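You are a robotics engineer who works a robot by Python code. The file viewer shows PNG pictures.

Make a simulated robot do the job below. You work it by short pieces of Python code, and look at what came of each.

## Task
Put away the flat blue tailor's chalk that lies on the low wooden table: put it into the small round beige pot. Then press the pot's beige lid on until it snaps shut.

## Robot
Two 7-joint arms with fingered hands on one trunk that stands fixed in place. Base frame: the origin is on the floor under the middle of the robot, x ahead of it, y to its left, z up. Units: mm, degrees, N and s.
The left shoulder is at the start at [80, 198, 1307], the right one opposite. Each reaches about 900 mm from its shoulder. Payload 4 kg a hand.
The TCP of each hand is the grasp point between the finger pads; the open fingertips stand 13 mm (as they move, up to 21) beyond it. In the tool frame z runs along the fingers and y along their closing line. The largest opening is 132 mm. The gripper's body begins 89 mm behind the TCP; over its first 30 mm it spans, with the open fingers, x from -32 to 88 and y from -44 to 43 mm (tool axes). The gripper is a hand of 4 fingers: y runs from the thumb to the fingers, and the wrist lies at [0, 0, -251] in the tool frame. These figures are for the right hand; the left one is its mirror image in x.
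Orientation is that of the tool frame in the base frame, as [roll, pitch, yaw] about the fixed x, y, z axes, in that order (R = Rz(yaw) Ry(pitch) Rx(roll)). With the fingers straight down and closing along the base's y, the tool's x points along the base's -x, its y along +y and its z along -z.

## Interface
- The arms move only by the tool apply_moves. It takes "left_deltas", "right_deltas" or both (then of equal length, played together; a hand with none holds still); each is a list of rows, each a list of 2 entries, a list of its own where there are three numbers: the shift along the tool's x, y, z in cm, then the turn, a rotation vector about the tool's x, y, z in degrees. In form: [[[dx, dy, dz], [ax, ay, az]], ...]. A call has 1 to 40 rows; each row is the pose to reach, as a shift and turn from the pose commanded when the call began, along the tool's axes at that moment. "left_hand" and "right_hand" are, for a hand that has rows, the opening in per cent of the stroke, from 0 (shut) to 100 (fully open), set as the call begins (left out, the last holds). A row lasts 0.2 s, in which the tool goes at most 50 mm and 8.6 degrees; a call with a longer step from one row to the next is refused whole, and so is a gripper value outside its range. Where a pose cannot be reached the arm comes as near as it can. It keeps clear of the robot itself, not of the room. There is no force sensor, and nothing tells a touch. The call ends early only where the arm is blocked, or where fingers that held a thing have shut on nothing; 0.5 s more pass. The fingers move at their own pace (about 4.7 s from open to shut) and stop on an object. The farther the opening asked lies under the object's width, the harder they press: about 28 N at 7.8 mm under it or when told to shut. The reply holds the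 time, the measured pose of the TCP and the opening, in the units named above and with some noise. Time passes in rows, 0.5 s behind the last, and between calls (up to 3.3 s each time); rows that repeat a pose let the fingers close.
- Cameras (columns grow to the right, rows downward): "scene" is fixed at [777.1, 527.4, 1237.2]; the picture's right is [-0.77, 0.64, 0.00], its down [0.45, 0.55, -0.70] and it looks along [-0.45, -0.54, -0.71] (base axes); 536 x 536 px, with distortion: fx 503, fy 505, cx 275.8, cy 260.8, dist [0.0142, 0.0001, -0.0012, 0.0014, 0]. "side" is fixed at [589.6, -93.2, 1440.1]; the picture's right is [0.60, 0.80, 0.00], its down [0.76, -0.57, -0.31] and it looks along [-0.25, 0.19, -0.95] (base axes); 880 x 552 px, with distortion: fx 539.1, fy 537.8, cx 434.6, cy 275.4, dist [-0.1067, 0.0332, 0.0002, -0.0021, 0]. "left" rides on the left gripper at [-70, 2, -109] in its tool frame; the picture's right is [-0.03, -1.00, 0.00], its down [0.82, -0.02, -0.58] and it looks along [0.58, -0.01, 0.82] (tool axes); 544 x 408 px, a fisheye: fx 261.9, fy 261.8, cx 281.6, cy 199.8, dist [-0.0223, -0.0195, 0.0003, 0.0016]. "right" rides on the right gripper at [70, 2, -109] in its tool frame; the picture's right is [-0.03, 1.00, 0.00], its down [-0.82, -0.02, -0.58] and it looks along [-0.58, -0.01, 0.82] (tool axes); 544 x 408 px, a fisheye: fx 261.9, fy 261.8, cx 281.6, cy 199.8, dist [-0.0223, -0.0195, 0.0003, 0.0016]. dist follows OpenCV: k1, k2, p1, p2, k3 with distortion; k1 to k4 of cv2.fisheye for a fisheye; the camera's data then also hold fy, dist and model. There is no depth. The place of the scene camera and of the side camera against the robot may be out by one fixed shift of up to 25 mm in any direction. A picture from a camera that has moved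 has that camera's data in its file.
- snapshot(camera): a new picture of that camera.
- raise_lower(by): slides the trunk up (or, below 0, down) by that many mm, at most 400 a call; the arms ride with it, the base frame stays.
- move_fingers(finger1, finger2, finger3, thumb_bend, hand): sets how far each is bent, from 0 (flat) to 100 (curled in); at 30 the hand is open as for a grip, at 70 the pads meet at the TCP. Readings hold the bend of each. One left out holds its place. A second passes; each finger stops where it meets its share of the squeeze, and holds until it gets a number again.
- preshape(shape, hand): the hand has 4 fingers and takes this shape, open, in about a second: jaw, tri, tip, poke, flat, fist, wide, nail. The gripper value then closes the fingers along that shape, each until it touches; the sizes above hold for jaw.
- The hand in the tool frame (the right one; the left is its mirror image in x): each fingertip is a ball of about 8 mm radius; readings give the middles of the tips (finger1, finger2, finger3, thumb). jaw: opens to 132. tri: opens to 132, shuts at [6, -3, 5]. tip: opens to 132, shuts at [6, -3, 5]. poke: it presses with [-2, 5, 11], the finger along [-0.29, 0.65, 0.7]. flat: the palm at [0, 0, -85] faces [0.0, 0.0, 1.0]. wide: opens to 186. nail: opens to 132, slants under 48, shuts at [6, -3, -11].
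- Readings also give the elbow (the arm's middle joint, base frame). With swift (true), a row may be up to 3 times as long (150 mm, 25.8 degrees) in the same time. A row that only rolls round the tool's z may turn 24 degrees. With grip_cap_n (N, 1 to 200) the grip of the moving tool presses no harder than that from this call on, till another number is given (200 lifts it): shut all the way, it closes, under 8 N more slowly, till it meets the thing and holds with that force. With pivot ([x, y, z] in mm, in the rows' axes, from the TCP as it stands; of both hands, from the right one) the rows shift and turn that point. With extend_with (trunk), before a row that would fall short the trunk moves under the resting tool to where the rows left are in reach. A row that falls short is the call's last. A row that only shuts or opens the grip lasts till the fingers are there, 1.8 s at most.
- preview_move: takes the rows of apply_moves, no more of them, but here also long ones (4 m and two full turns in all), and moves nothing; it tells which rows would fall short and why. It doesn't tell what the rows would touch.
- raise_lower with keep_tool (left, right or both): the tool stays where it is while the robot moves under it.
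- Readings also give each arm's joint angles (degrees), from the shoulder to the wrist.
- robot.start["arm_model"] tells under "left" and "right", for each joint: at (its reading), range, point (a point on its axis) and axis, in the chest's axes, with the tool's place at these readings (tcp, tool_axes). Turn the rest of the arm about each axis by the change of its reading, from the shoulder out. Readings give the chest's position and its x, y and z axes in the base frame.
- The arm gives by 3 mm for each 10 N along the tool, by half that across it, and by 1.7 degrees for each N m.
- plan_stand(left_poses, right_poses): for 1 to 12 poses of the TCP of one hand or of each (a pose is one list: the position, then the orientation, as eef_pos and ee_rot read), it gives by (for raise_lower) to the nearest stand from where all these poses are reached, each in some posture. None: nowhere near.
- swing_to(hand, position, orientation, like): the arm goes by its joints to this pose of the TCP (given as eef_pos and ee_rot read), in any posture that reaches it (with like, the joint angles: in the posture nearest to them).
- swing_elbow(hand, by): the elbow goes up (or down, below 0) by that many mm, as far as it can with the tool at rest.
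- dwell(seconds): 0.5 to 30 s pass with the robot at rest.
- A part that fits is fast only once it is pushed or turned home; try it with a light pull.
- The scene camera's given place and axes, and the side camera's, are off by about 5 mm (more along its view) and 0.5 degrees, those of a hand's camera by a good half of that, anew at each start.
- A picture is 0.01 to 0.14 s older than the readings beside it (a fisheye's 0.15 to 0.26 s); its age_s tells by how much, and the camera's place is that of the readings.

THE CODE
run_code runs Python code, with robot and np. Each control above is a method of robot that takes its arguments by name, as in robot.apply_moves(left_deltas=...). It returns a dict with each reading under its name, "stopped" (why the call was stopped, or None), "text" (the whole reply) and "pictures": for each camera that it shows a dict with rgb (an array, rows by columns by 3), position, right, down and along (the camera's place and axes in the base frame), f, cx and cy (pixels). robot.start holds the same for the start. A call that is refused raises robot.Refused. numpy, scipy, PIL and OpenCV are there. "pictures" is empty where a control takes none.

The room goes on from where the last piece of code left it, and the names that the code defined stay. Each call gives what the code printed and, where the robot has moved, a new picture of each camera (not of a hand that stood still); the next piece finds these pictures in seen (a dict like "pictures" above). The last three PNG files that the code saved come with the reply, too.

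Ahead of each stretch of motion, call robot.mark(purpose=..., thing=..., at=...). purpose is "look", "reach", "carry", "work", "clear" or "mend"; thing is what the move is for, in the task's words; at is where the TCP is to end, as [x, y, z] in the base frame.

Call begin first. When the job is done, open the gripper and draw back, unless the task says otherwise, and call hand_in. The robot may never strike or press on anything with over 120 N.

Request:
begin()

```text
The code runs in /workdir/runs/start0.
clock: 0.0
left_eef_pos: [388.7, 244.1, 849.9]
left_ee_rot: [-180.0, 0.0, 179.9]
left_opening: 132.0
left_shape: jaw
left_bend: [30.0, 30.0, 30.0, 30.0]
left_fingertips: [[-19.1, 74.1, 5.3], [18.0, 74.0, 5.2], [18.7, -73.5, 5.2], [-18.7, -73.3, 5.5]]
left_joint angles: [8.6, -36.3, 63.8, 80.8, 53.0, -138.8, 134.4]
left_elbow: [88.6, 198.1, 1039.1]
right_eef_pos: [367.0, -124.9, 825.1]
right_ee_rot: [-180.0, -0.1, -180.0]
right_opening: 131.8
right_shape: jaw
right_bend: [30.0, 30.0, 30.0, 30.0]
right_fingertips: [[18.4, 73.9, 5.6], [-18.3, 73.9, 4.8], [-17.4, -74.6, 4.8], [18.3, -73.9, 5.6]]
right_joint angles: [-14.0, -29.1, 44.0, 95.1, 124.6, 142.0, 48.6]
right_elbow: [77.4, -199.0, 1005.8]
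trunk travel left (down, up): [-716.0, 124.0]
chest position: [1.2, 0.4, 1307.7]
chest axes: [[1.0, 0.0002, -0.0011], [-0.0002, 1.0, -0.0002], [0.0011, 0.0002, 1.0]]
at 0 s; pictures: scene, right, left, side
```

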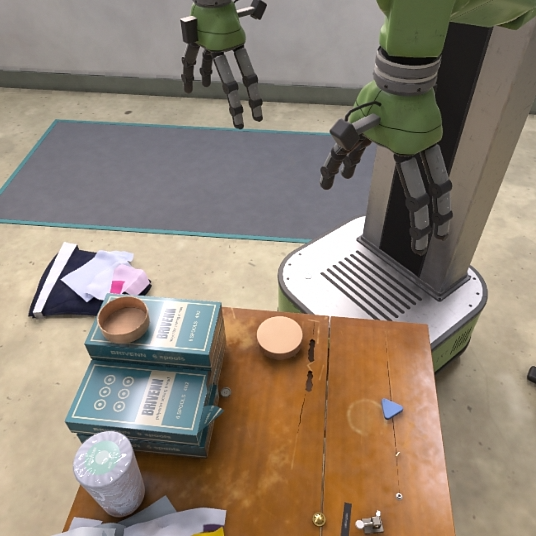

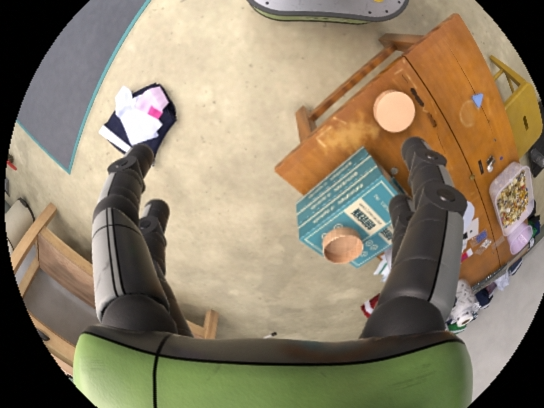

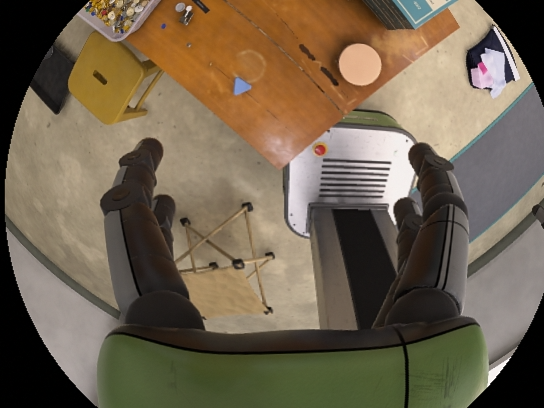

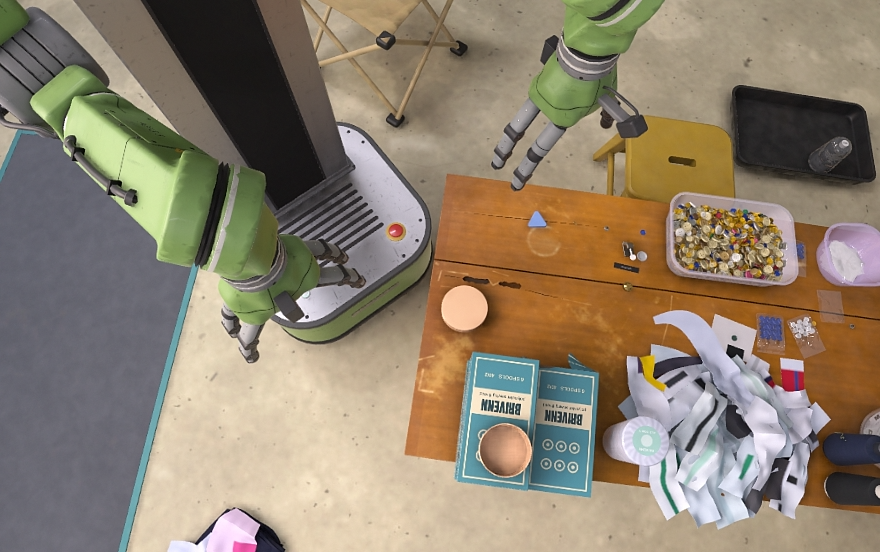

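```python
import cv2, json
from PIL import Image
from scipy.spatial.transform import Rotation as Rot
S=robot.start
print(S.keys())
for k,p in S['pictures'].items():
    print(k,{kk:(vv if kk!='rgb' else vv.shape) for kk,vv in p.items()})
print(S['arm_model'])
P0=S['pictures']
def crop(p,x0,y0,x1,y1,s,name,grid=True):
    im=p['rgb'] if isinstance(p,dict) else p
    c=cv2.resize(np.ascontiguousarray(im[y0:y1,x0:x1]),None,fx=s,fy=s,interpolation=cv2.INTER_CUBIC)
    if grid:
        st=10 if s>=5 else 20
        for x in range((x0//st+1)*st,x1,st):
            X=int((x-x0+.5)*s); cv2.line(c,(X,0),(X,8),(255,255,0),1); cv2.putText(c,str(x),(X-10,20),0,0.35,(255,255,0),1)
        for y in range((y0//st+1)*st,y1,st):
            Y=int((y-y0+.5)*s); cv2.line(c,(0,Y),(8,Y),(255,255,0),1); cv2.putText(c,str(y),(10,Y+4),0,0.35,(255,255,0),1)
    if name: Image.fromarray(c).save(name)
    return c
crop(P0['scene'],60,270,240,470,5,'a.png')
crop(P0['scene'],240,300,430,450,5,'b.png')
crop(P0['side'],420,190,620,510,3,'c.png')
```

```text
dict_keys(['stopped', 'text', 'clock', 'left_eef_pos', 'left_ee_rot', 'left_opening', 'left_shape', 'left_bend', 'left_fingertips', 'left_joint angles', 'left_elbow', 'right_eef_pos', 'right_ee_rot', 'right_opening', 'right_shape', 'right_bend', 'right_fingertips', 'right_joint angles', 'right_elbow', 'trunk travel left (down, up)', 'chest position', 'chest axes', 'pictures', 'arm_model'])
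scene {'position': array([ 777.1,  527.4, 1237.2]), 'right': array([-0.7713,  0.6365,  0.    ]), 'down': array([ 0.4528,  0.5487, -0.7028]), 'along': array([-0.4473, -0.5421, -0.7114]), 'f': 503.0, 'cx': 275.8, 'cy': 260.8, 'fy': 505.0, 'dist': array([ 0.0142,  0.0001, -0.0012,  0.0014,  0.    ]), 'model': 'radial', 'age_s': 0.1, 'rgb': (536, 536, 3)}
right {'position': array([ 296.9, -123.7,  933.4]), 'right': array([2.530e-02, 9.997e-01, 3.000e-04]), 'down': array([ 0.8159, -0.0208,  0.5778]), 'along': array([ 0.5776, -0.0145, -0.8162]), 'f': 261.9, 'cx': 281.6, 'cy': 199.8, 'fy': 261.8, 'dist': array([-0.0223, -0.0195,  0.0003,  0.0016]), 'model': 'fisheye', 'age_s': 0.209, 'rgb': (408, 544, 3)}
left {'position': array([458. , 245.7, 957. ]), 'right': array([ 2.510e-02, -9.997e-01,  3.000e-04]), 'down': array([-0.8158, -0.0203,  0.5779]), 'along': array([-0.5778, -0.0147, -0.8161]), 'f': 261.9, 'cx': 281.6, 'cy': 199.8, 'fy': 261.8, 'dist': array([-0.0223, -0.0195,  0.0003,  0.0016]), 'model': 'fisheye', 'age_s': 0.226, 'rgb': (408, 544, 3)}
side {'position': array([ 589.6,  -93.2, 1440.1]), 'right': array([0.601 , 0.7993, 0.    ]), 'down': array([ 0.7597, -0.5713, -0.3105]), 'along': array([-0.2482,  0.1866, -0.9506]), 'f': 539.1, 'cx': 434.6, 'cy': 275.4, 'fy': 537.8, 'dist': array([-0.1067,  0.0332,  0.0002, -0.0021,  0.    ]), 'model': 'radial', 'age_s': 0.107, 'rgb': (552, 880, 3)}
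{'left': {'at': [8.57, -36.28, 63.81, 80.8, 52.99, -138.76, 134.42], 'range': [[-107.0, 107.0], [-66.0, 124.0], [-26.0, 95.0], [2.0, 147.0], [-164.0, 164.0], [-164.0, 164.0], [-172.0, 172.0]], 'point': [[78.5, 197.3, 100.3], [78.6, 197.3, 0.3], [-19.5, 182.5, -135.2], [89.0, 198.9, -267.4], [191.8, 214.4, -270.8], [386.5, 243.7, -205.3], [386.6, 243.8, -275.3]], 'axis': [[-0.0011, -0.0002, 1.0], [0.149, -0.9888, 0.0], [0.149, -0.9888, 0.0], [0.149, -0.9888, 0.0], [-0.9383, -0.1414, -0.3155], [-0.6074, -0.6187, 0.4983], [-0.0018, -0.0012, 1.0]], 'slides': [False, False, False, False, False, False, False], 'tcp': [387.0, 244.0, -456.6], 'tool_axes': [[-1.0, 0.0006, -0.0018], [0.0006, 1.0, 0.0012], [0.0018, 0.0012, -1.0]]}, 'right': {'at': [-14.05, -29.11, 43.97, 95.06, 124.59, 141.97, 48.63], 'range': [[-107.0, 107.0], [-66.0, 124.0], [-26.0, 95.0], [2.0, 147.0], [-164.0, 164.0], [-164.0, 164.0], [-172.0, 172.0]], 'point': [[78.5, -197.8, 100.2], [78.6, -197.8, 0.2], [-0.5, -217.6, -146.6], [75.2, -198.6, -299.6], [176.2, -173.4, -300.1], [365.4, -126.0, -229.2], [365.5, -126.0, -299.2]], 'axis': [[0.0011, 0.0002, -1.0], [0.2427, -0.9701, 0.0001], [0.2427, -0.9701, 0.0001], [0.2427, -0.9701, 0.0001], [0.9117, 0.2281, 0.3417], [0.5731, 0.65, -0.4991], [0.0013, 0.0006, -1.0]], 'slides': [False, False, False, False, False, False, False], 'tcp': [365.7, -125.9, -480.6], 'tool_axes': [[-1.0, 0.0002, -0.0013], [0.0002, 1.0, 0.0005], [0.0013, 0.0006, -1.0]]}}
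at 0 s; pictures: a.png, b.png, c.png
```

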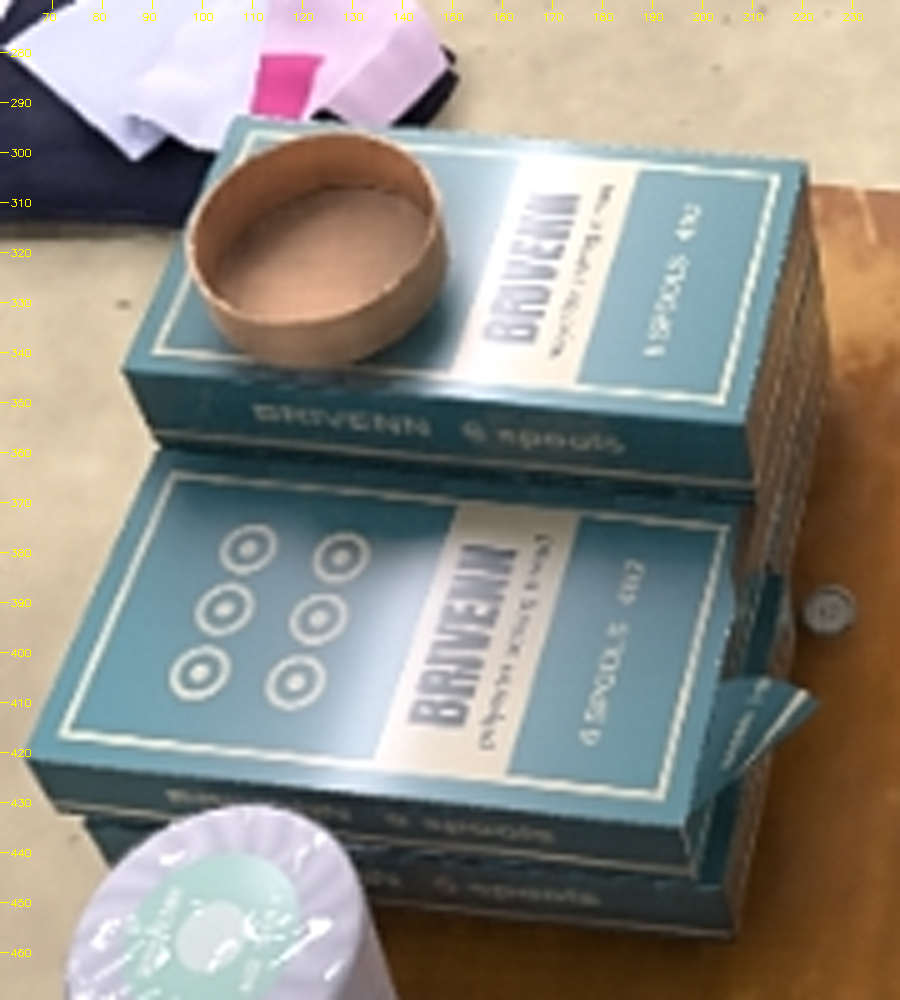

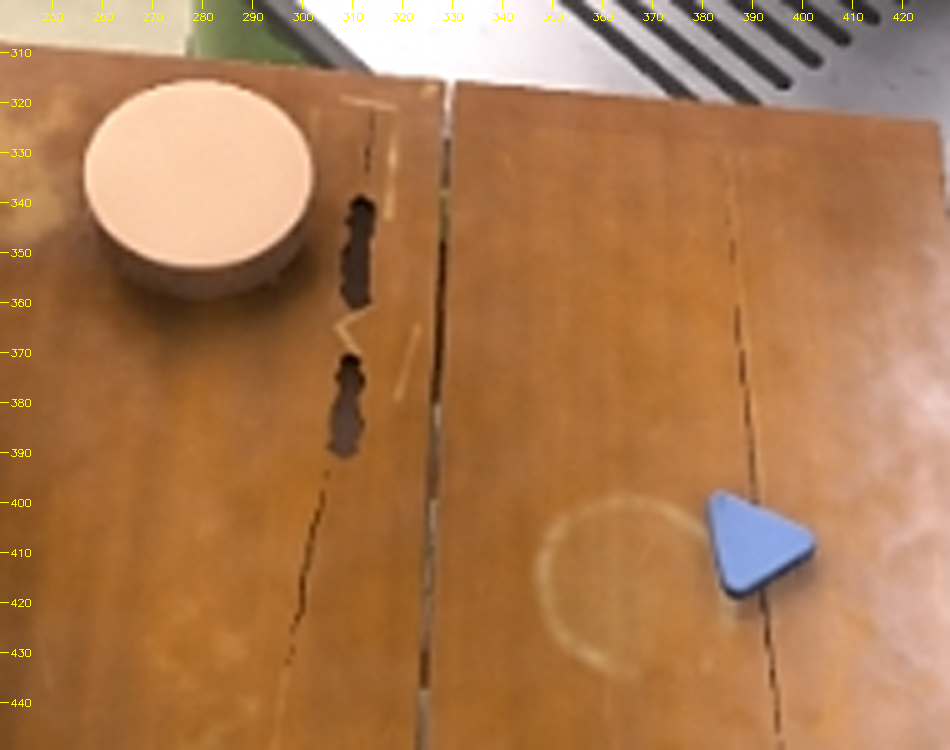

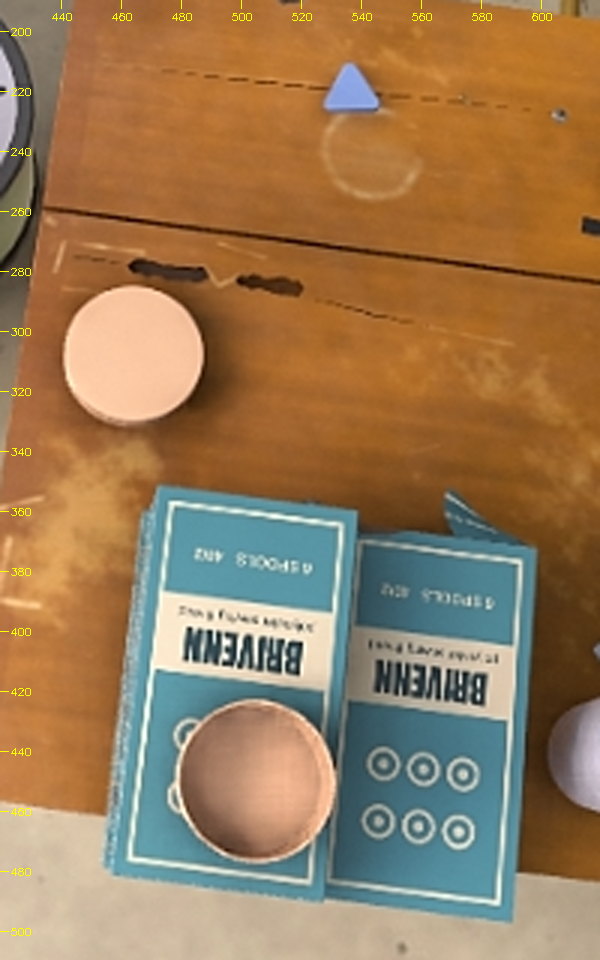

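```python
def Kof(p): return np.array([[p['f'],0,p['cx']],[0,p.get('fy',p['f']),p['cy']],[0,0,1.]])
def Rof(p): return np.array([p['right'],p['down'],p['along']],float)
def rays(p,uv):
    uv=np.array(uv,float).reshape(-1,1,2)
    if p.get('model')=='fisheye': n=cv2.fisheye.undistortPoints(uv,Kof(p),np.array(p['dist'],float).reshape(4,1))
    else: n=cv2.undistortPoints(uv,Kof(p),np.array(p['dist'],float))
    n=n.reshape(-1,2); d=np.c_[n,np.ones(len(n))]@Rof(p)
    return d/np.linalg.norm(d,axis=1)[:,None]
def proj(p,X):
    X=np.array(X,float).reshape(-1,3); c=(X-p['position'])@Rof(p).T
    if p.get('model')=='fisheye': u,_=cv2.fisheye.projectPoints(c.reshape(-1,1,3),np.zeros(3),np.zeros(3),Kof(p),np.array(p['dist'],float).reshape(4,1))
    else: u,_=cv2.projectPoints(c,np.zeros(3),np.zeros(3),Kof(p),np.array(p['dist'],float))
    return u.reshape(-1,2)
def onz(p,uv,z):
    d=rays(p,uv); t=(z-p['position'][2])/d[:,2]; return p['position']+d*t[:,None]
def tri(obs):
    A=np.zeros((3,3));b=np.zeros(3)
    for p,uv in obs:
        d=rays(p,uv)[0];M=np.eye(3)-np.outer(d,d);A+=M;b+=M@p['position']
    X=np.linalg.solve(A,b)
    return X,[np.round(proj(p,X)[0]-uv,1) for p,uv in obs]
np.set_printoptions(precision=2,suppress=True,linewidth=160)
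crop(P0['left'],160,0,470,180,3,'a.png')
crop(P0['right'],265,0,520,280,4,'b.png')
crop(P0['side'],400,160,680,340,4,'c.png')
```

```text
at 0 s; pictures: a.png, b.png, c.png
```

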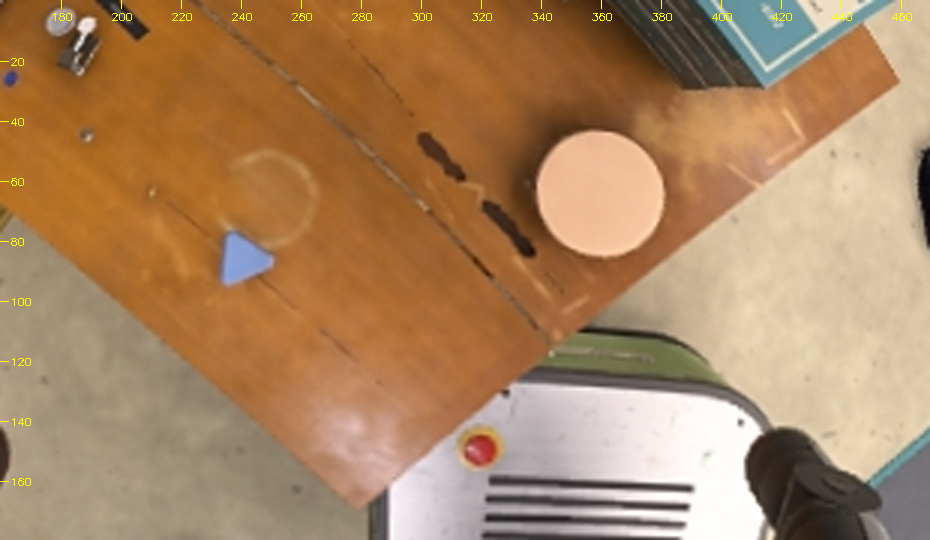

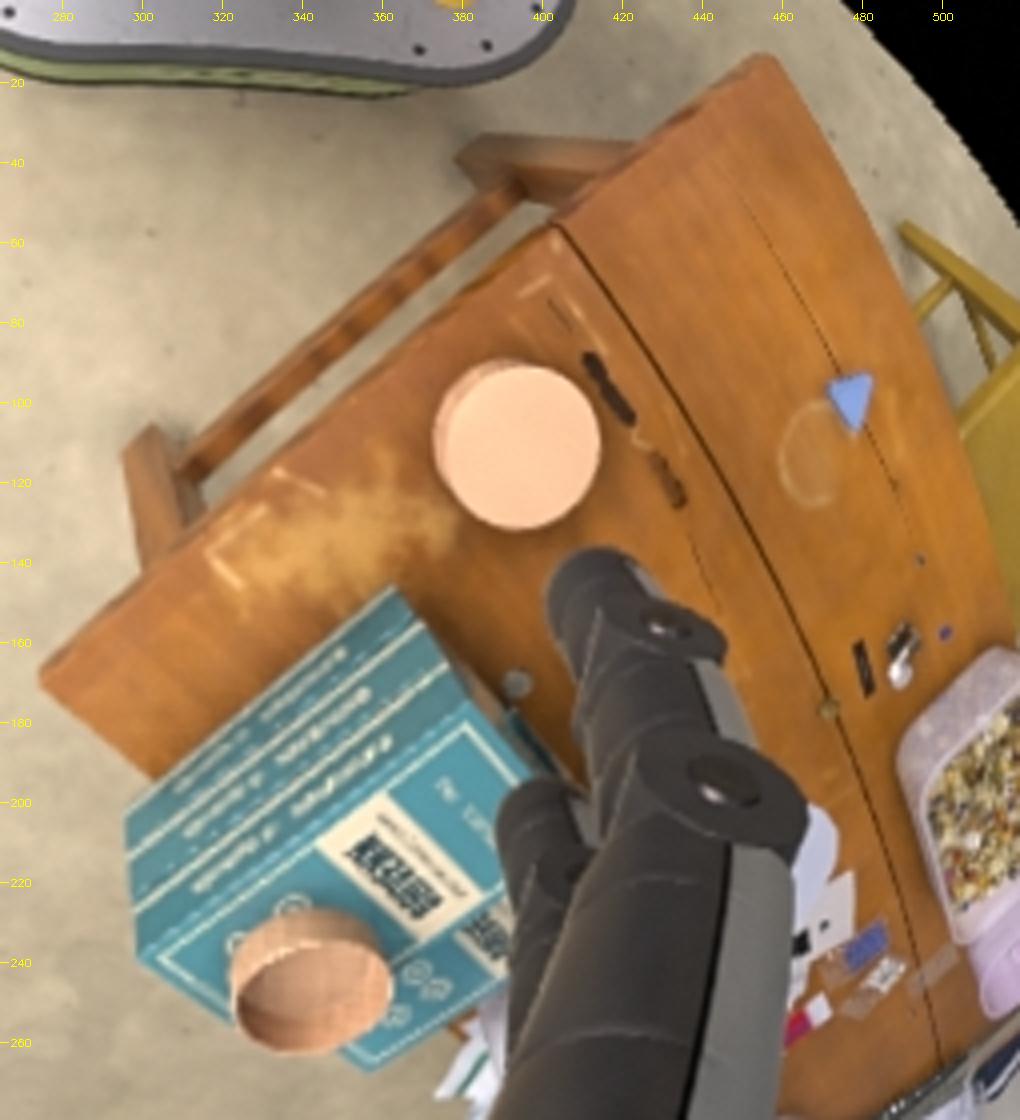

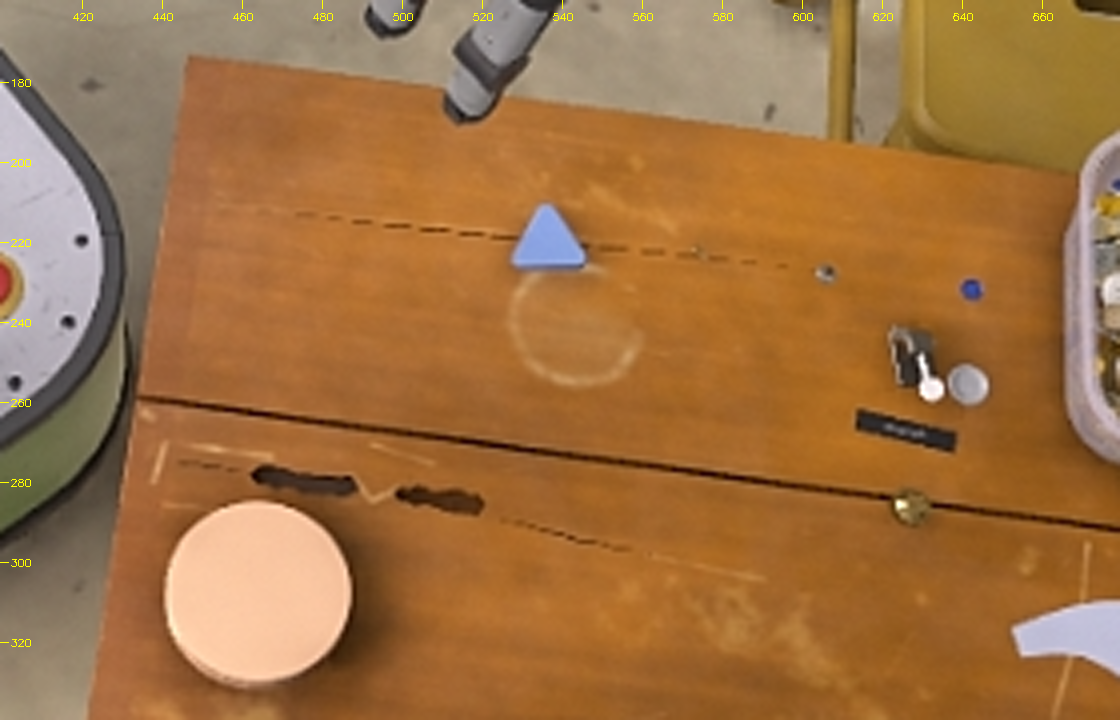

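```python
F={
'cornerL':dict(scene=(427.5,323.5),side=(446.3,173.3),left=(279,168.7),right=(456,12.3)),
'gap':dict(scene=(329.5,315.5),side=(433.5,258.5),left=(342.7,113.5),right=(403.3,55)),
'chalk':dict(scene=(390.7,407.7),side=(536.2,219.5),left=(240.3,85.7),right=(477.3,98.7)),
'lid':dict(scene=(279.3,334),side=(464.3,307.3),left=(360,64),right=(395,111)),
'cornerR':dict(side=(405,455),left=(459,27),right=(274,168)),
'mark1':dict(scene=(310.8,350),side=(475.3,279),left=(329.3,75.6),right=(416.5,96.3)),
'mark2':dict(scene=(308.8,381),side=(509,284),left=(306.2,51.7),right=(431.7,119)),
'gold':dict(scene=(318.5,519.5),side=(627,286),right=(471.6,176.3)),
'eye':dict(scene=(399,496),side=(605.8,227.6),left=(188.3,44.5),right=(494.4,139.2)),
'pot':dict(scene=(122.7,314.7),side=(504.7,449.7),right=(342.4,248.3)),
'box1':dict(scene=(220.8,301.6),side=(471.7,351.7),left=(414.5,28.5),right=(381,174)),
'box2':dict(scene=(106.8,292.6),side=(457,481),right=(298.7,239)),
'box3':dict(scene=(84.2,343.2),side=(527,489.7),right=(356.5,267)),
}
for k,v in F.items():
    X,r=tri([(P0[c],np.array(u)) for c,u in v.items()]); print(k,X,r)
    if 'scene' in v: print('    fixed',tri([(P0[c],np.array(v[c])) for c in ('scene','side')]))
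    if 'left' in v: print('    hands',tri([(P0[c],np.array(v[c])) for c in ('left','right')]))
crop(P0['scene'],310,130,470,270,6,'a.png')
crop(P0['scene'],170,40,280,140,8,'b.png')
c1=crop(P0['side'],210,230,380,370,4,None); c2=crop(P0['side'],470,70,640,210,4,None)
Image.fromarray(np.hstack([c1,c2])).save('c.png')
```

```text
cornerL [172.1 247.5 447.3] [array([-3.9,  2.8]), array([-1.4,  3.9]), array([-1.5,  3.6]), array([ 3.2, -0.9])]
    fixed (array([170.63, 251.79, 458.82]), [array([-0.4,  0.2]), array([-0.1, -0.4])])
    hands (array([175.9 , 244.49, 438.35]), [array([-0.1,  0.2]), array([-0.1,  0.1])])
gap [306.27 115.42 450.38] [array([-2.6,  3.1]), array([-0.7,  3. ]), array([1. , 4.6]), array([ 3.7, -0. ])]
    fixed (array([304.33, 118.38, 460.92]), [array([-0.4,  0.2]), array([-0.1, -0.4])])
    hands (array([309.56, 114.81, 433.13]), [array([-0.3,  0.7]), array([-0.4,  0.6])])
chalk [364.12 324.4  457.32] [array([-2.5,  1.7]), array([-2.1,  3.5]), array([-1.3,  2. ]), array([ 2.9, -0.3])]
    fixed (array([363.81, 327.85, 468.1 ]), [array([ 0.2, -0.1]), array([0. , 0.2])])
    hands (array([367.21, 322.84, 448.89]), [array([ 0.1, -0.3]), array([ 0.2, -0.2])])
lid [420.1   98.24 472.47] [array([-2.3,  2.5]), array([-2.1,  1.7]), array([0.9, 2.4]), array([3.6, 0.1])]
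    fixed (array([419.94, 101.95, 482.68]), [array([-0.9,  0.4]), array([-0.3, -1. ])])
    hands (array([423.89,  96.44, 459.23]), [array([ 0. , -0.1]), array([ 0. , -0.1])])
cornerR [ 566.71 -144.39  436.25] [array([-1.2,  1.3]), array([-0.5,  0.8]), array([1.1, 0.9])]
    hands (array([ 568.65, -147.68,  431.97]), [array([-0.4,  0.4]), array([-0.3,  0.8])])
mark1 [387.86 152.5  454.06] [array([-1.8,  1.8]), array([-1.5,  2.9]), array([0.3, 2.5]), array([ 3.4, -0.1])]
    fixed (array([387.05, 156.07, 463.3 ]), [array([ 0.1, -0. ]), array([0. , 0.1])])
    hands (array([391.35, 151.16, 441.83]), [array([ 0., -0.]), array([-0., -0.])])
mark2 [433.71 198.77 454.07] [array([-1.4,  1.7]), array([-1.5,  2.3]), array([0.4, 1.8]), array([2.8, 0.1])]
    fixed (array([433.29, 201.43, 462.76]), [array([-0., -0.]), array([-0.,  0.])])
    hands (array([437.13, 198.6 , 443.15]), [array([ 0.1, -0.1]), array([ 0.1, -0.1])])
gold [574.02 377.15 453.86] [array([-0.3,  2.2]), array([-3.3,  2.6]), array([2.4, 0.2])]
    fixed (array([574.94, 378.4 , 469.14]), [array([ 0.4, -0.2]), array([0.1, 0.3])])
eye [459.15 427.3  452.28] [array([-1.6,  1.4]), array([-3.1,  3.2]), array([-1.7,  0.5]), array([ 2.3, -0.3])]
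    fixed (array([460.37, 429.46, 465.82]), [array([ 0.5, -0.2]), array([0.1, 0.4])])
    hands (array([461.31, 424.92, 446.74]), [array([ 0.4, -0.8]), array([ 0.4, -0.5])])
pot [648.52 -15.44 602.8 ] [array([-1.2,  2.5]), array([-5. , -0.6]), array([2. , 1.7])]
    fixed (array([649.95, -10.3 , 613.93]), [array([-2. ,  0.5]), array([-0.8, -2. ])])
box1 [503.19  42.68 575.43] [array([-2.1,  3.5]), array([-2.1,  1. ]), array([2.5, 3.3]), array([3.8, 0.5])]
    fixed (array([502.65,  45.56, 585.54]), [array([-1.4,  0.5]), array([-0.5, -1.4])])
    hands (array([509.24,  40.99, 562.96]), [array([ 0., -0.]), array([ 0. , -0.1])])
box2 [642.12 -97.68 579.5 ] [array([-1.4,  2. ]), array([-4.1, -1.6]), array([1.3, 1.5])]
    fixed (array([643.56, -93.15, 588.39]), [array([-2.3,  0.5]), array([-0.9, -2.4])])
box3 [713.2   -1.97 601.83] [array([3. , 1.2]), array([  6.8, -10.8]), array([-10.3,   4. ])]
    fixed (array([717.64, -17.9 , 590.3 ]), [array([-2.1,  0.5]), array([-0.9, -2. ])])
at 0 s; pictures: a.png, b.png, c.png
```

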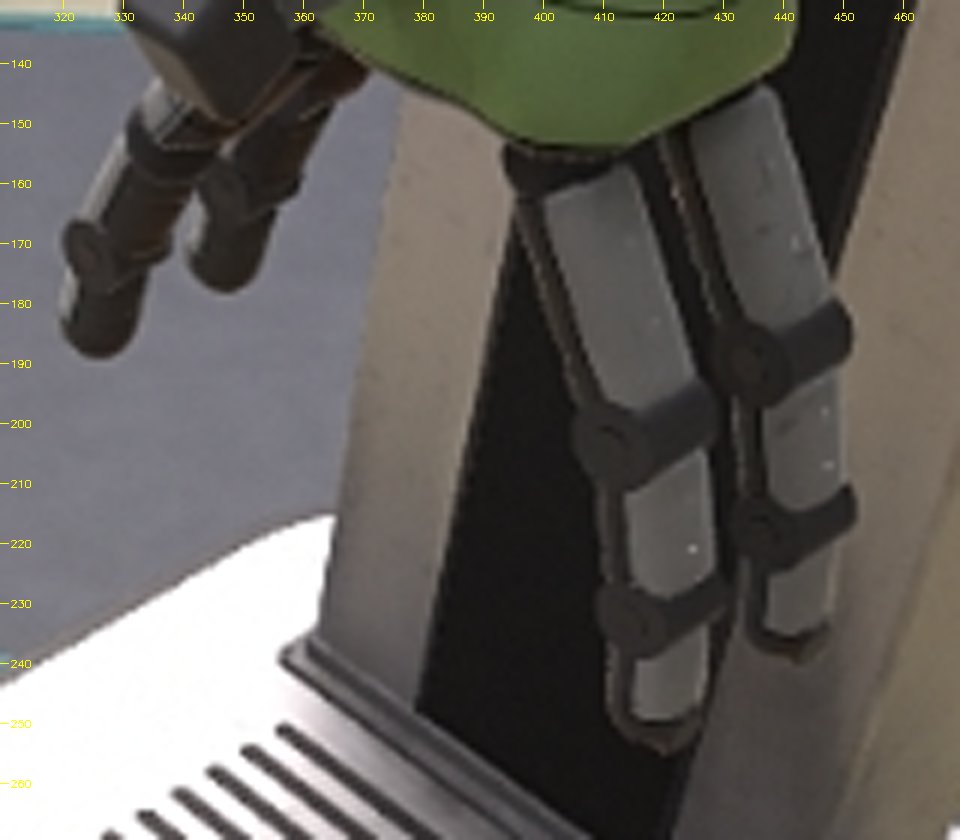

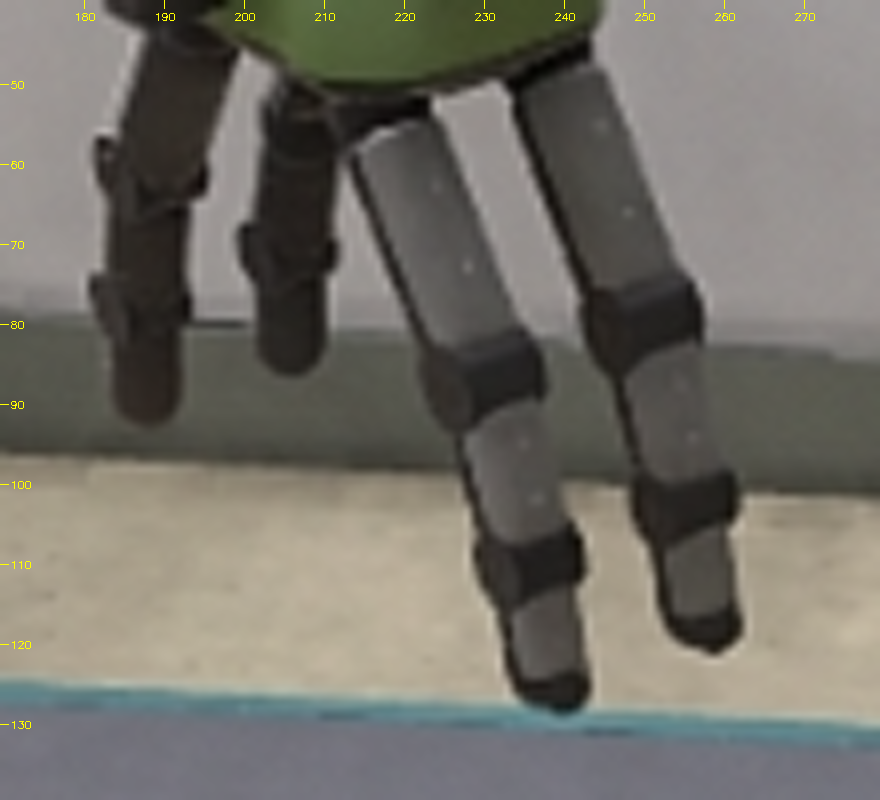

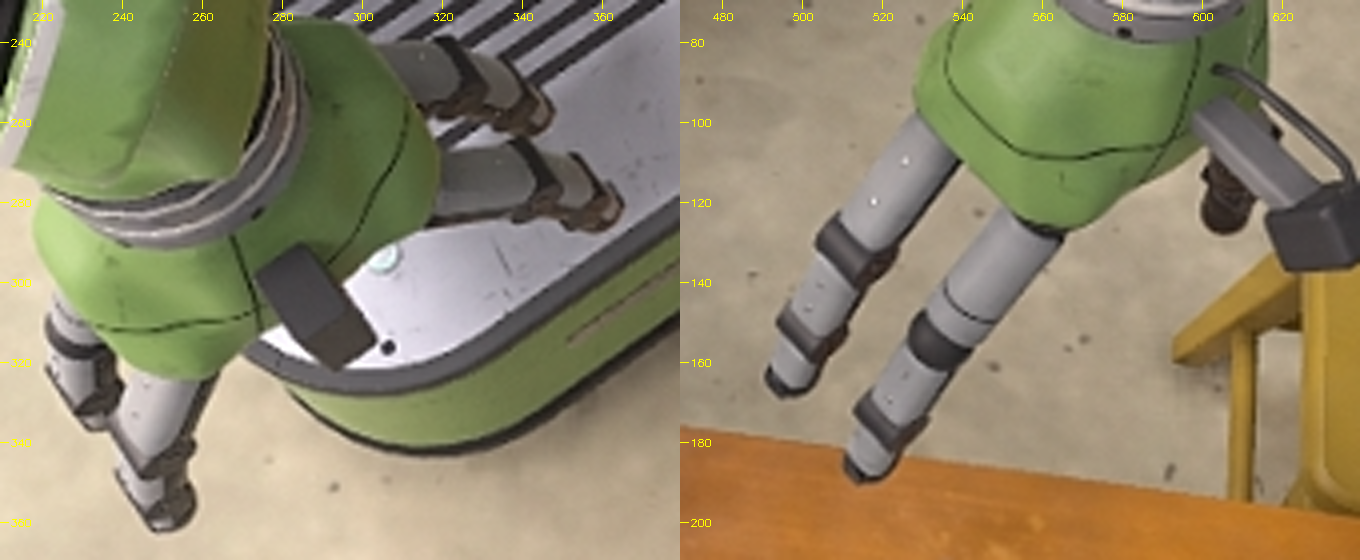

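```python
from scipy.optimize import least_squares
def Rm(rpy): return Rot.from_euler('xyz',rpy,degrees=True).as_matrix()
def tips(r,h): return np.array(r[h+'_eef_pos'])+np.array(r[h+'_fingertips'])@Rm(r[h+'_ee_rot']).T
TL,TR=tips(S,'left'),tips(S,'right')
for c in('scene','side'):
    print(c,proj(P0[c],TL),proj(P0[c],TR))
known=[('scene',TL[3],(326,182.7)),('scene',TL[2],(347,172.3)),('scene',TL[0],(418.5,247)),('scene',TL[1],(441,232)),
('scene',TR[2],(187.7,88.3)),('scene',TR[3],(206,82.3)),('scene',TR[1],(238,123.7)),('scene',TR[0],(257.3,116.3)),
('side',TL[3],(517.3,183.7)),('side',TL[2],(497.5,162.7)),('side',TL[0],(605.5,122)),
('side',TR[1],(358.3,280.5)),('side',TR[0],(341.3,257)),('side',TR[2],(251.5,355.3)),('side',TR[3],(233,330.5))]
F['box3'].pop('right',None)
def adj(p,d):
    q=dict(p); R=Rot.from_rotvec(np.radians(d[3:6])).as_matrix()
    q['position']=p['position']+d[:3]
    for k in('right','down','along'): q[k]=R@p[k]
    return q
cams=['scene','side','left','right']; names=list(F)
table=['cornerL','gap','cornerR','mark1','mark2']
X0=np.array([tri([(P0[c],np.array(u)) for c,u in F[k].items()])[0] for k in names])
def unpack(x):
    sh=x[24:27];C={}
    for i,c in enumerate(cams):
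        d=x[6*i:6*i+6].copy()
        if i<2:d[:3]+=sh
        C[c]=adj(P0[c],d)
    return C,x[27],x[28:].reshape(-1,3)
def res(x):
    C,zt,X=unpack(x);r=[]
    for k,Xk in zip(names,X):
        for c,u in F[k].items(): r+=list((proj(C[c],Xk)[0]-u)/0.5)
        if k in table: r.append((Xk[2]-zt)/0.7)
    for c,Xk,u in known: r+=list((proj(C[c],Xk)[0]-u)/0.8)
    for i in range(4):
        r+=list(x[6*i:6*i+3]/(5 if i<2 else 2.5))+list(x[6*i+3:6*i+6]/(0.5 if i<2 else 0.3))
    r+=list(x[24:27]/15)
    return np.array(r)
o=least_squares(res,np.r_[np.zeros(27),450,X0.ravel()],loss='soft_l1')
C0,zt,X=unpack(o.x)
print(o.x[:24].reshape(4,6),o.x[24:27],zt,o.cost)
cov=np.linalg.inv(o.jac.T@o.jac);print('sd zt',np.sqrt(cov[27,27]))
for k,Xk in zip(names,X):print(k,Xk,[np.round(proj(C0[c],Xk)[0]-u,1) for c,u in F[k].items()])
print([np.round(proj(C0[c],Xk)[0]-u,1) for c,Xk,u in known])
```

```text
scene [[412.76 255.27]
 [434.01 240.53]
 [342.76 180.22]
 [321.78 191.81]] [[252.22 123.41]
 [233.56 130.85]
 [182.92  94.99]
 [200.6   89.25]]
side [[603.19 131.18]
 [584.08 111.7 ]
 [497.6  169.44]
 [516.8  190.97]] [[343.69 263.56]
 [360.57 286.29]
 [255.69 358.7 ]
 [240.9  334.38]]
[[-0.1   0.73  1.38 -0.12 -0.11  0.69]
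 [ 0.26 -0.32 -2.69 -0.39 -0.02 -0.11]
 [ 0.68  0.49  6.11 -0.03  0.05 -0.34]
 [ 1.03  3.13  3.8  -0.09 -0.02  0.14]] [  1.46   3.69 -11.99] 446.65758498942574 34.04738100877961
sd zt 2.6435147680816247
cornerL [176.04 246.57 446.46] [array([-0.6,  0.1]), array([-0.3,  0.1]), array([-0.2,  0.6]), array([1.2, 0.1])]
gap [308.9  114.41 446.48] [array([0.3, 0.2]), array([-0. ,  0.4]), array([1. , 1.8]), array([0.5, 0.3])]
chalk [367.15 324.32 452.84] [array([-0. , -0.1]), array([0.1, 0.1]), array([-0.1, -0.1]), array([ 0.1, -0.2])]
lid [423.61  97.68 466.79] [array([-0.1,  0. ]), array([-0.5, -0. ]), array([-0.2, -0.2]), array([0.2, 0. ])]
cornerR [ 567.41 -143.49  446.38] [array([-0.5, -0.6]), array([ 0.1, -0.3]), array([0. , 2.1])]
mark1 [391.09 152.03 447.04] [array([0.5, 0. ]), array([-0.,  1.]), array([-0.2, -0.1]), array([-0.3, -0.2])]
mark2 [437.02 198.6  446.96] [array([0.6, 0. ]), array([0.4, 0.2]), array([ 0.1, -0.1]), array([-0.8, -0.4])]
gold [577.69 376.78 449.31] [array([ 0.1, -0.1]), array([0.2, 0. ]), array([-0.3, -0.1])]
eye [462.46 427.3  448.22] [array([ 0. , -0.1]), array([ 0.1, -0.3]), array([ 0.1, -0.7]), array([-0.1, -0.3])]
pot [654.92 -13.49 597.15] [array([-0.1,  0.2]), array([-0.2, -0.2]), array([-0. ,  0.2])]
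box1 [507.45  42.28 571.15] [array([-0.4, -0. ]), array([0., 0.]), array([-0.1,  0.3]), array([ 0.1, -0. ])]
box2 [649.17 -96.4  572.8 ] [array([-0.2, -0. ]), array([ 0.1, -0.2]), array([-0.2, -0.1])]
box3 [723.26 -21.11 572.78] [array([-0.1,  0. ]), array([-0. , -0.1])]
[array([0.6, 0.7]), array([ 0.8, -0.3]), array([-0.4, -0.3]), array([-1.2,  0.2]), array([ 0.3, -0.4]), array([-0.2, -0. ]), array([ 0.4, -0.4]), array([-0.1, -0.2]), array([ 0.2, -0.6]), array([ 0.3, -1.4]), array([ 0.2, -0. ]), array([-0.2,  0.6]), array([-0.4,  1. ]), array([-0.2,  0. ]), array([3.2, 0.1])]
at 0 s; pictures: none, as the robot has not moved
```

```python
def snap(cam,n=6):
    ps=[robot.snapshot(camera=cam) for _ in range(n)]
    ps=[p['pictures'][cam] for p in ps]
    q=dict(ps[-1]); q['rgb']=np.mean([p['rgb'].astype(float) for p in ps],0).round().astype(np.uint8)
    for k in('position','right','down','along'): q[k]=np.mean([p[k] for p in ps],0)
    return q
r=robot.snapshot(camera='left'); print(r.keys(), r['text'])
A0={c:snap(c) for c in cams}
for c in cams: print(c,A0[c]['position'],P0[c]['position'],A0[c]['along'],P0[c]['along'])
Image.fromarray(np.hstack([crop(A0['scene'],372,388,412,428,12,None),crop(A0['side'],516,200,556,240,12,None),crop(A0['left'],220,66,260,106,12,None)])).save('a.png')
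Image.fromarray(np.hstack([crop(A0['scene'],88,285,158,355,7,None),crop(A0['side'],470,415,540,485,7,None),crop(A0['right'],308,210,378,280,7,None)])).save('b.png')
Image.fromarray(np.hstack([crop(A0['scene'],245,303,315,373,7,None),crop(A0['side'],430,273,500,343,7,None),crop(A0['right'],360,75,430,145,7,None)])).save('c.png')
```

```text
dict_keys(['stopped', 'text', 'taken', 'pictures']) taken
scene [ 777.1  527.4 1237.2] [ 777.1  527.4 1237.2] [-0.45 -0.54 -0.71] [-0.45 -0.54 -0.71]
side [ 589.6  -93.2 1440.1] [ 589.6  -93.2 1440.1] [-0.25  0.19 -0.95] [-0.25  0.19 -0.95]
left [458.  245.7 957. ] [458.  245.7 957. ] [-0.58 -0.01 -0.82] [-0.58 -0.01 -0.82]
right [ 296.9 -123.7  933.4] [ 296.9 -123.7  933.4] [ 0.58 -0.01 -0.82] [ 0.58 -0.01 -0.82]
at 0 s; pictures: a.png, b.png, c.png
```

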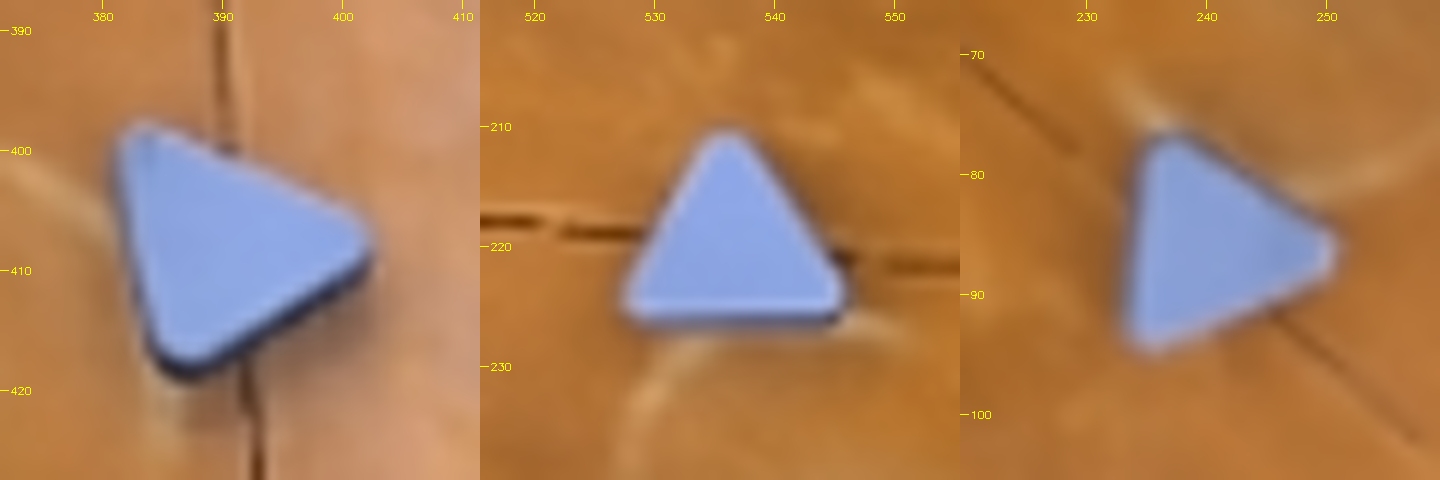

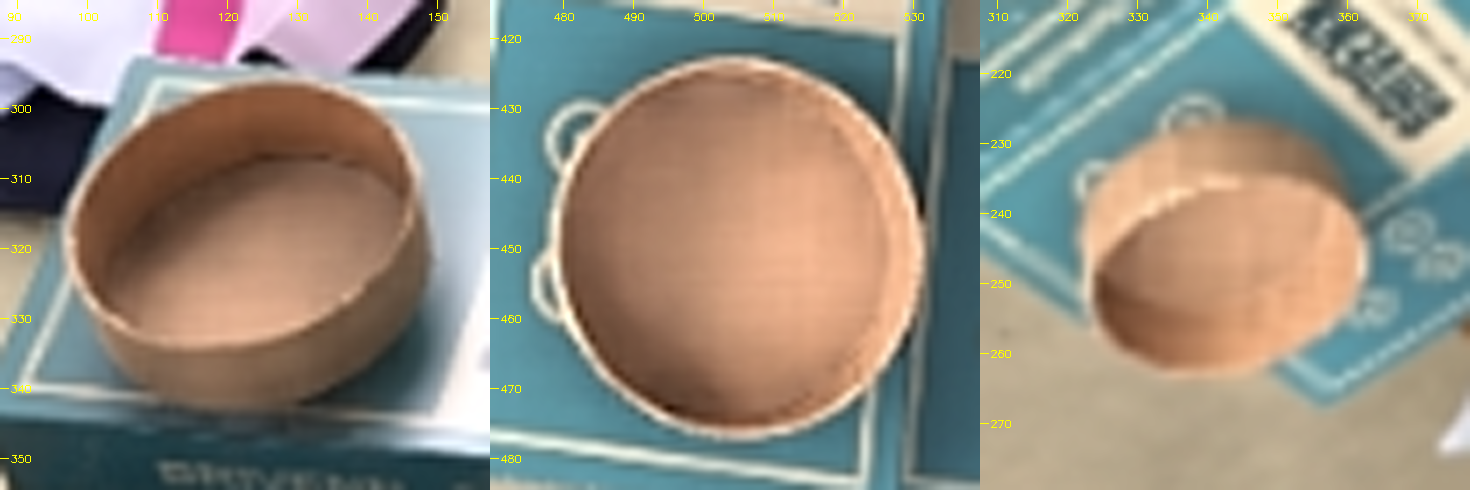

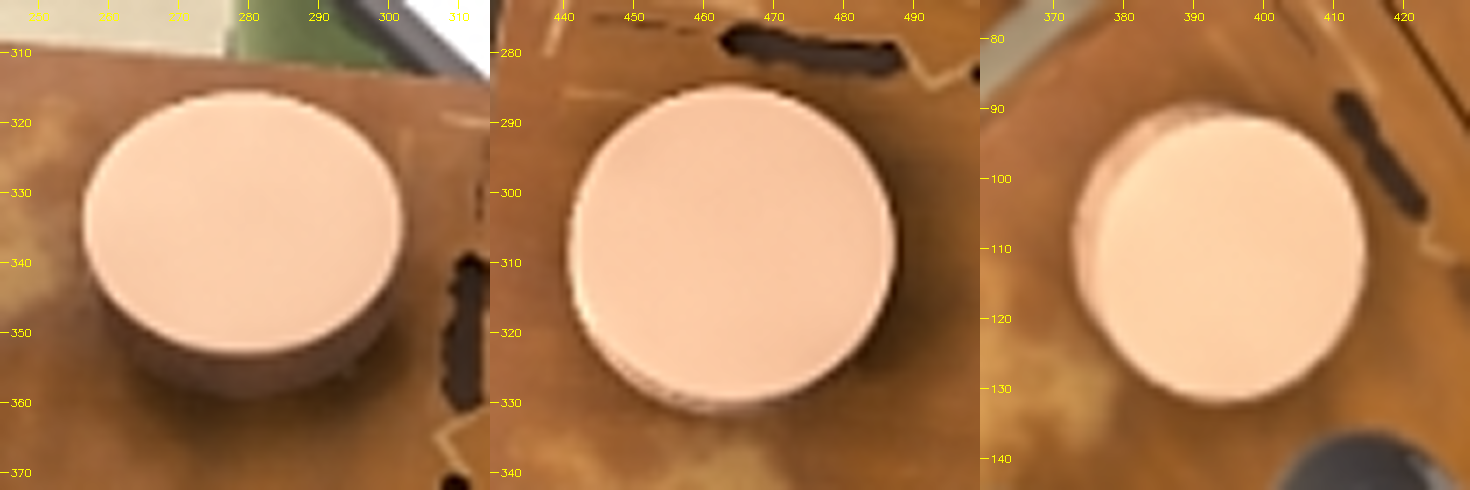

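```python
from scipy.ndimage import map_coordinates, gaussian_filter
for c in cams: C0[c]['rgb']=A0[c]['rgb']
def circ(c,r,n=72,a0=0,a1=360):
    a=np.radians(np.linspace(a0,a1,n,endpoint=False)); return np.array(c)+np.c_[r*np.cos(a),r*np.sin(a),0*a]
def edgepts(p,U,w=2.0,closed=True):
    im=p['rgb'].astype(float); out=[];st=[]
    T=(np.roll(U,-1,0)-np.roll(U,1,0)) if closed else np.gradient(U,axis=0)
    for u,t in zip(U,T):
        n=np.array([t[1],-t[0]]);n/=np.linalg.norm(n)
        s=np.arange(-w-1,w+1.01,0.1);q=u+s[:,None]*n
        v=np.stack([map_coordinates(im[...,k],[q[:,1],q[:,0]],order=1) for k in range(3)],1)
        g=np.linalg.norm(v[10:]-v[:-10],axis=1);g=gaussian_filter(g,2);i=np.argmax(g)
        out.append(q[i+5]);st.append(g[i])
    return np.array(out),np.array(st)
def fitc(P):
    f=lambda x:np.linalg.norm(P[:,:2]-x[:2],axis=1)-x[2]
    o=least_squares(f,[*P[:,:2].mean(0),40],loss='soft_l1',f_scale=0.4);return o.x,np.median(abs(f(o.x)))
for nm,c0,r0,cs in(('lid',[423.6,97.7,466.8],43,cams),('pot',[654.9,-13.5,597.1],39,['scene','side','right'])):
    for c in cs:
        e,_=edgepts(C0[c],proj(C0[c],circ(c0,r0))); print(nm,c,fitc(onz(C0[c],e,c0[2])))
def over(p,curves,box,s,col=[(255,0,0),(0,255,0),(0,255,255),(255,0,255)]):
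    x0,y0,x1,y1=box;c=crop(p,*box,s,None)
    for i,cv in enumerate(curves):
        for u in proj(p,cv): cv2.circle(c,(int((u[0]-x0+.5)*s),int((u[1]-y0+.5)*s)),1,col[i%len(col)],-1)
    return c
cv=[circ([654.9,-13.5,597.1],40),circ([654.9,-13.5,572.5],40)]
Image.fromarray(np.hstack([over(C0['scene'],cv,(88,285,158,355),7),over(C0['side'],cv,(470,415,540,485),7),over(C0['right'],cv,(308,210,378,280),7)])).save('a.png')
cv=[circ([423.6,97.7,466.8],43),circ([423.6,97.7,447],43)]
Image.fromarray(np.hstack([over(C0['scene'],cv,(245,303,315,373),7),over(C0['side'],cv,(430,273,500,343),7),over(C0['right'],cv,(360,75,430,145),7)])).save('b.png')
def chalk_outline(p,u,h,z):
    x0,y0=max(int(u[0]-h),0),max(int(u[1]-h),0);s=8
    c=cv2.resize(p['rgb'][y0:y0+2*h,x0:x0+2*h].astype(np.float32),None,fx=s,fy=s,interpolation=cv2.INTER_CUBIC)
    m=((c[...,2]>140)&(c[...,2]-c[...,0]>-5)).astype(np.uint8)
    cn=max(cv2.findContours(m,cv2.RETR_EXTERNAL,cv2.CHAIN_APPROX_NONE)[0],key=cv2.contourArea)[:,0,:]
    U=(cn+.5)/s-.5+[x0,y0];W=onz(p,U,z)
    M=cv2.moments(W[:,:2].astype(np.float32));ce=np.array([M['m10'],M['m01']])/M['m00']
    a=np.radians(np.arange(360));sup=((W[:,:2]-ce)@np.c_[np.cos(a),np.sin(a)].T).max(0)
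    ph=np.degrees(np.angle((sup*np.exp(3j*a)).sum()))/3
    return ce,ph,[(round(sup[int(round(ph+120*k))%360],1),round(sup[int(round(ph+120*k+180))%360],1)) for k in range(3)]
for c in cams: print(c,chalk_outline(C0[c],F['chalk'][c],18,452.8))
print(onz(C0['side'],[(405,455),(455,461),(600,481),(870,513)],447))
```

```text
lid scene (array([423.41,  97.01,  42.4 ]), np.float64(0.18742598126375043))
lid side (array([423.72,  97.97,  42.74]), np.float64(0.34167444430235605))
lid left (array([422.87,  97.01,  42.6 ]), np.float64(0.20054456856982483))
lid right (array([423.85,  96.33,  44.89]), np.float64(1.5040749433934124))
pot scene (array([655.14, -14.27,  38.2 ]), np.float64(0.6319339718075945))
pot side (array([655.79, -12.11,  38.43]), np.float64(0.38697280928793987))
pot right (array([658.27, -10.43,  38.32]), np.float64(0.7684365094014183))
scene (array([367.71, 323.68]), np.float64(22.483673343921808), [(np.float64(19.8), np.float64(12.8)), (np.float64(20.5), np.float64(13.2)), (np.float64(19.3), np.float64(12.4))])
side (array([368.44, 324.03]), np.float64(23.61899734615456), [(np.float64(20.0), np.float64(12.5)), (np.float64(19.9), np.float64(12.8)), (np.float64(20.5), np.float64(13.1))])
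left (array([366.02, 324.  ]), np.float64(22.709308923227187), [(np.float64(19.7), np.float64(12.6)), (np.float64(20.0), np.float64(12.8)), (np.float64(19.5), np.float64(12.6))])
right (array([368.54, 325.54]), np.float64(22.616944034049585), [(np.float64(19.5), np.float64(13.4)), (np.float64(19.6), np.float64(13.3)), (np.float64(20.5), np.float64(13.7))])
[[ 568.68 -143.36  447.  ]
 [ 629.2   -80.12  447.  ]
 [ 810.47   98.67  447.  ]
 [1162.71  447.48  447.  ]]
at 0 s; pictures: a.png, b.png
```

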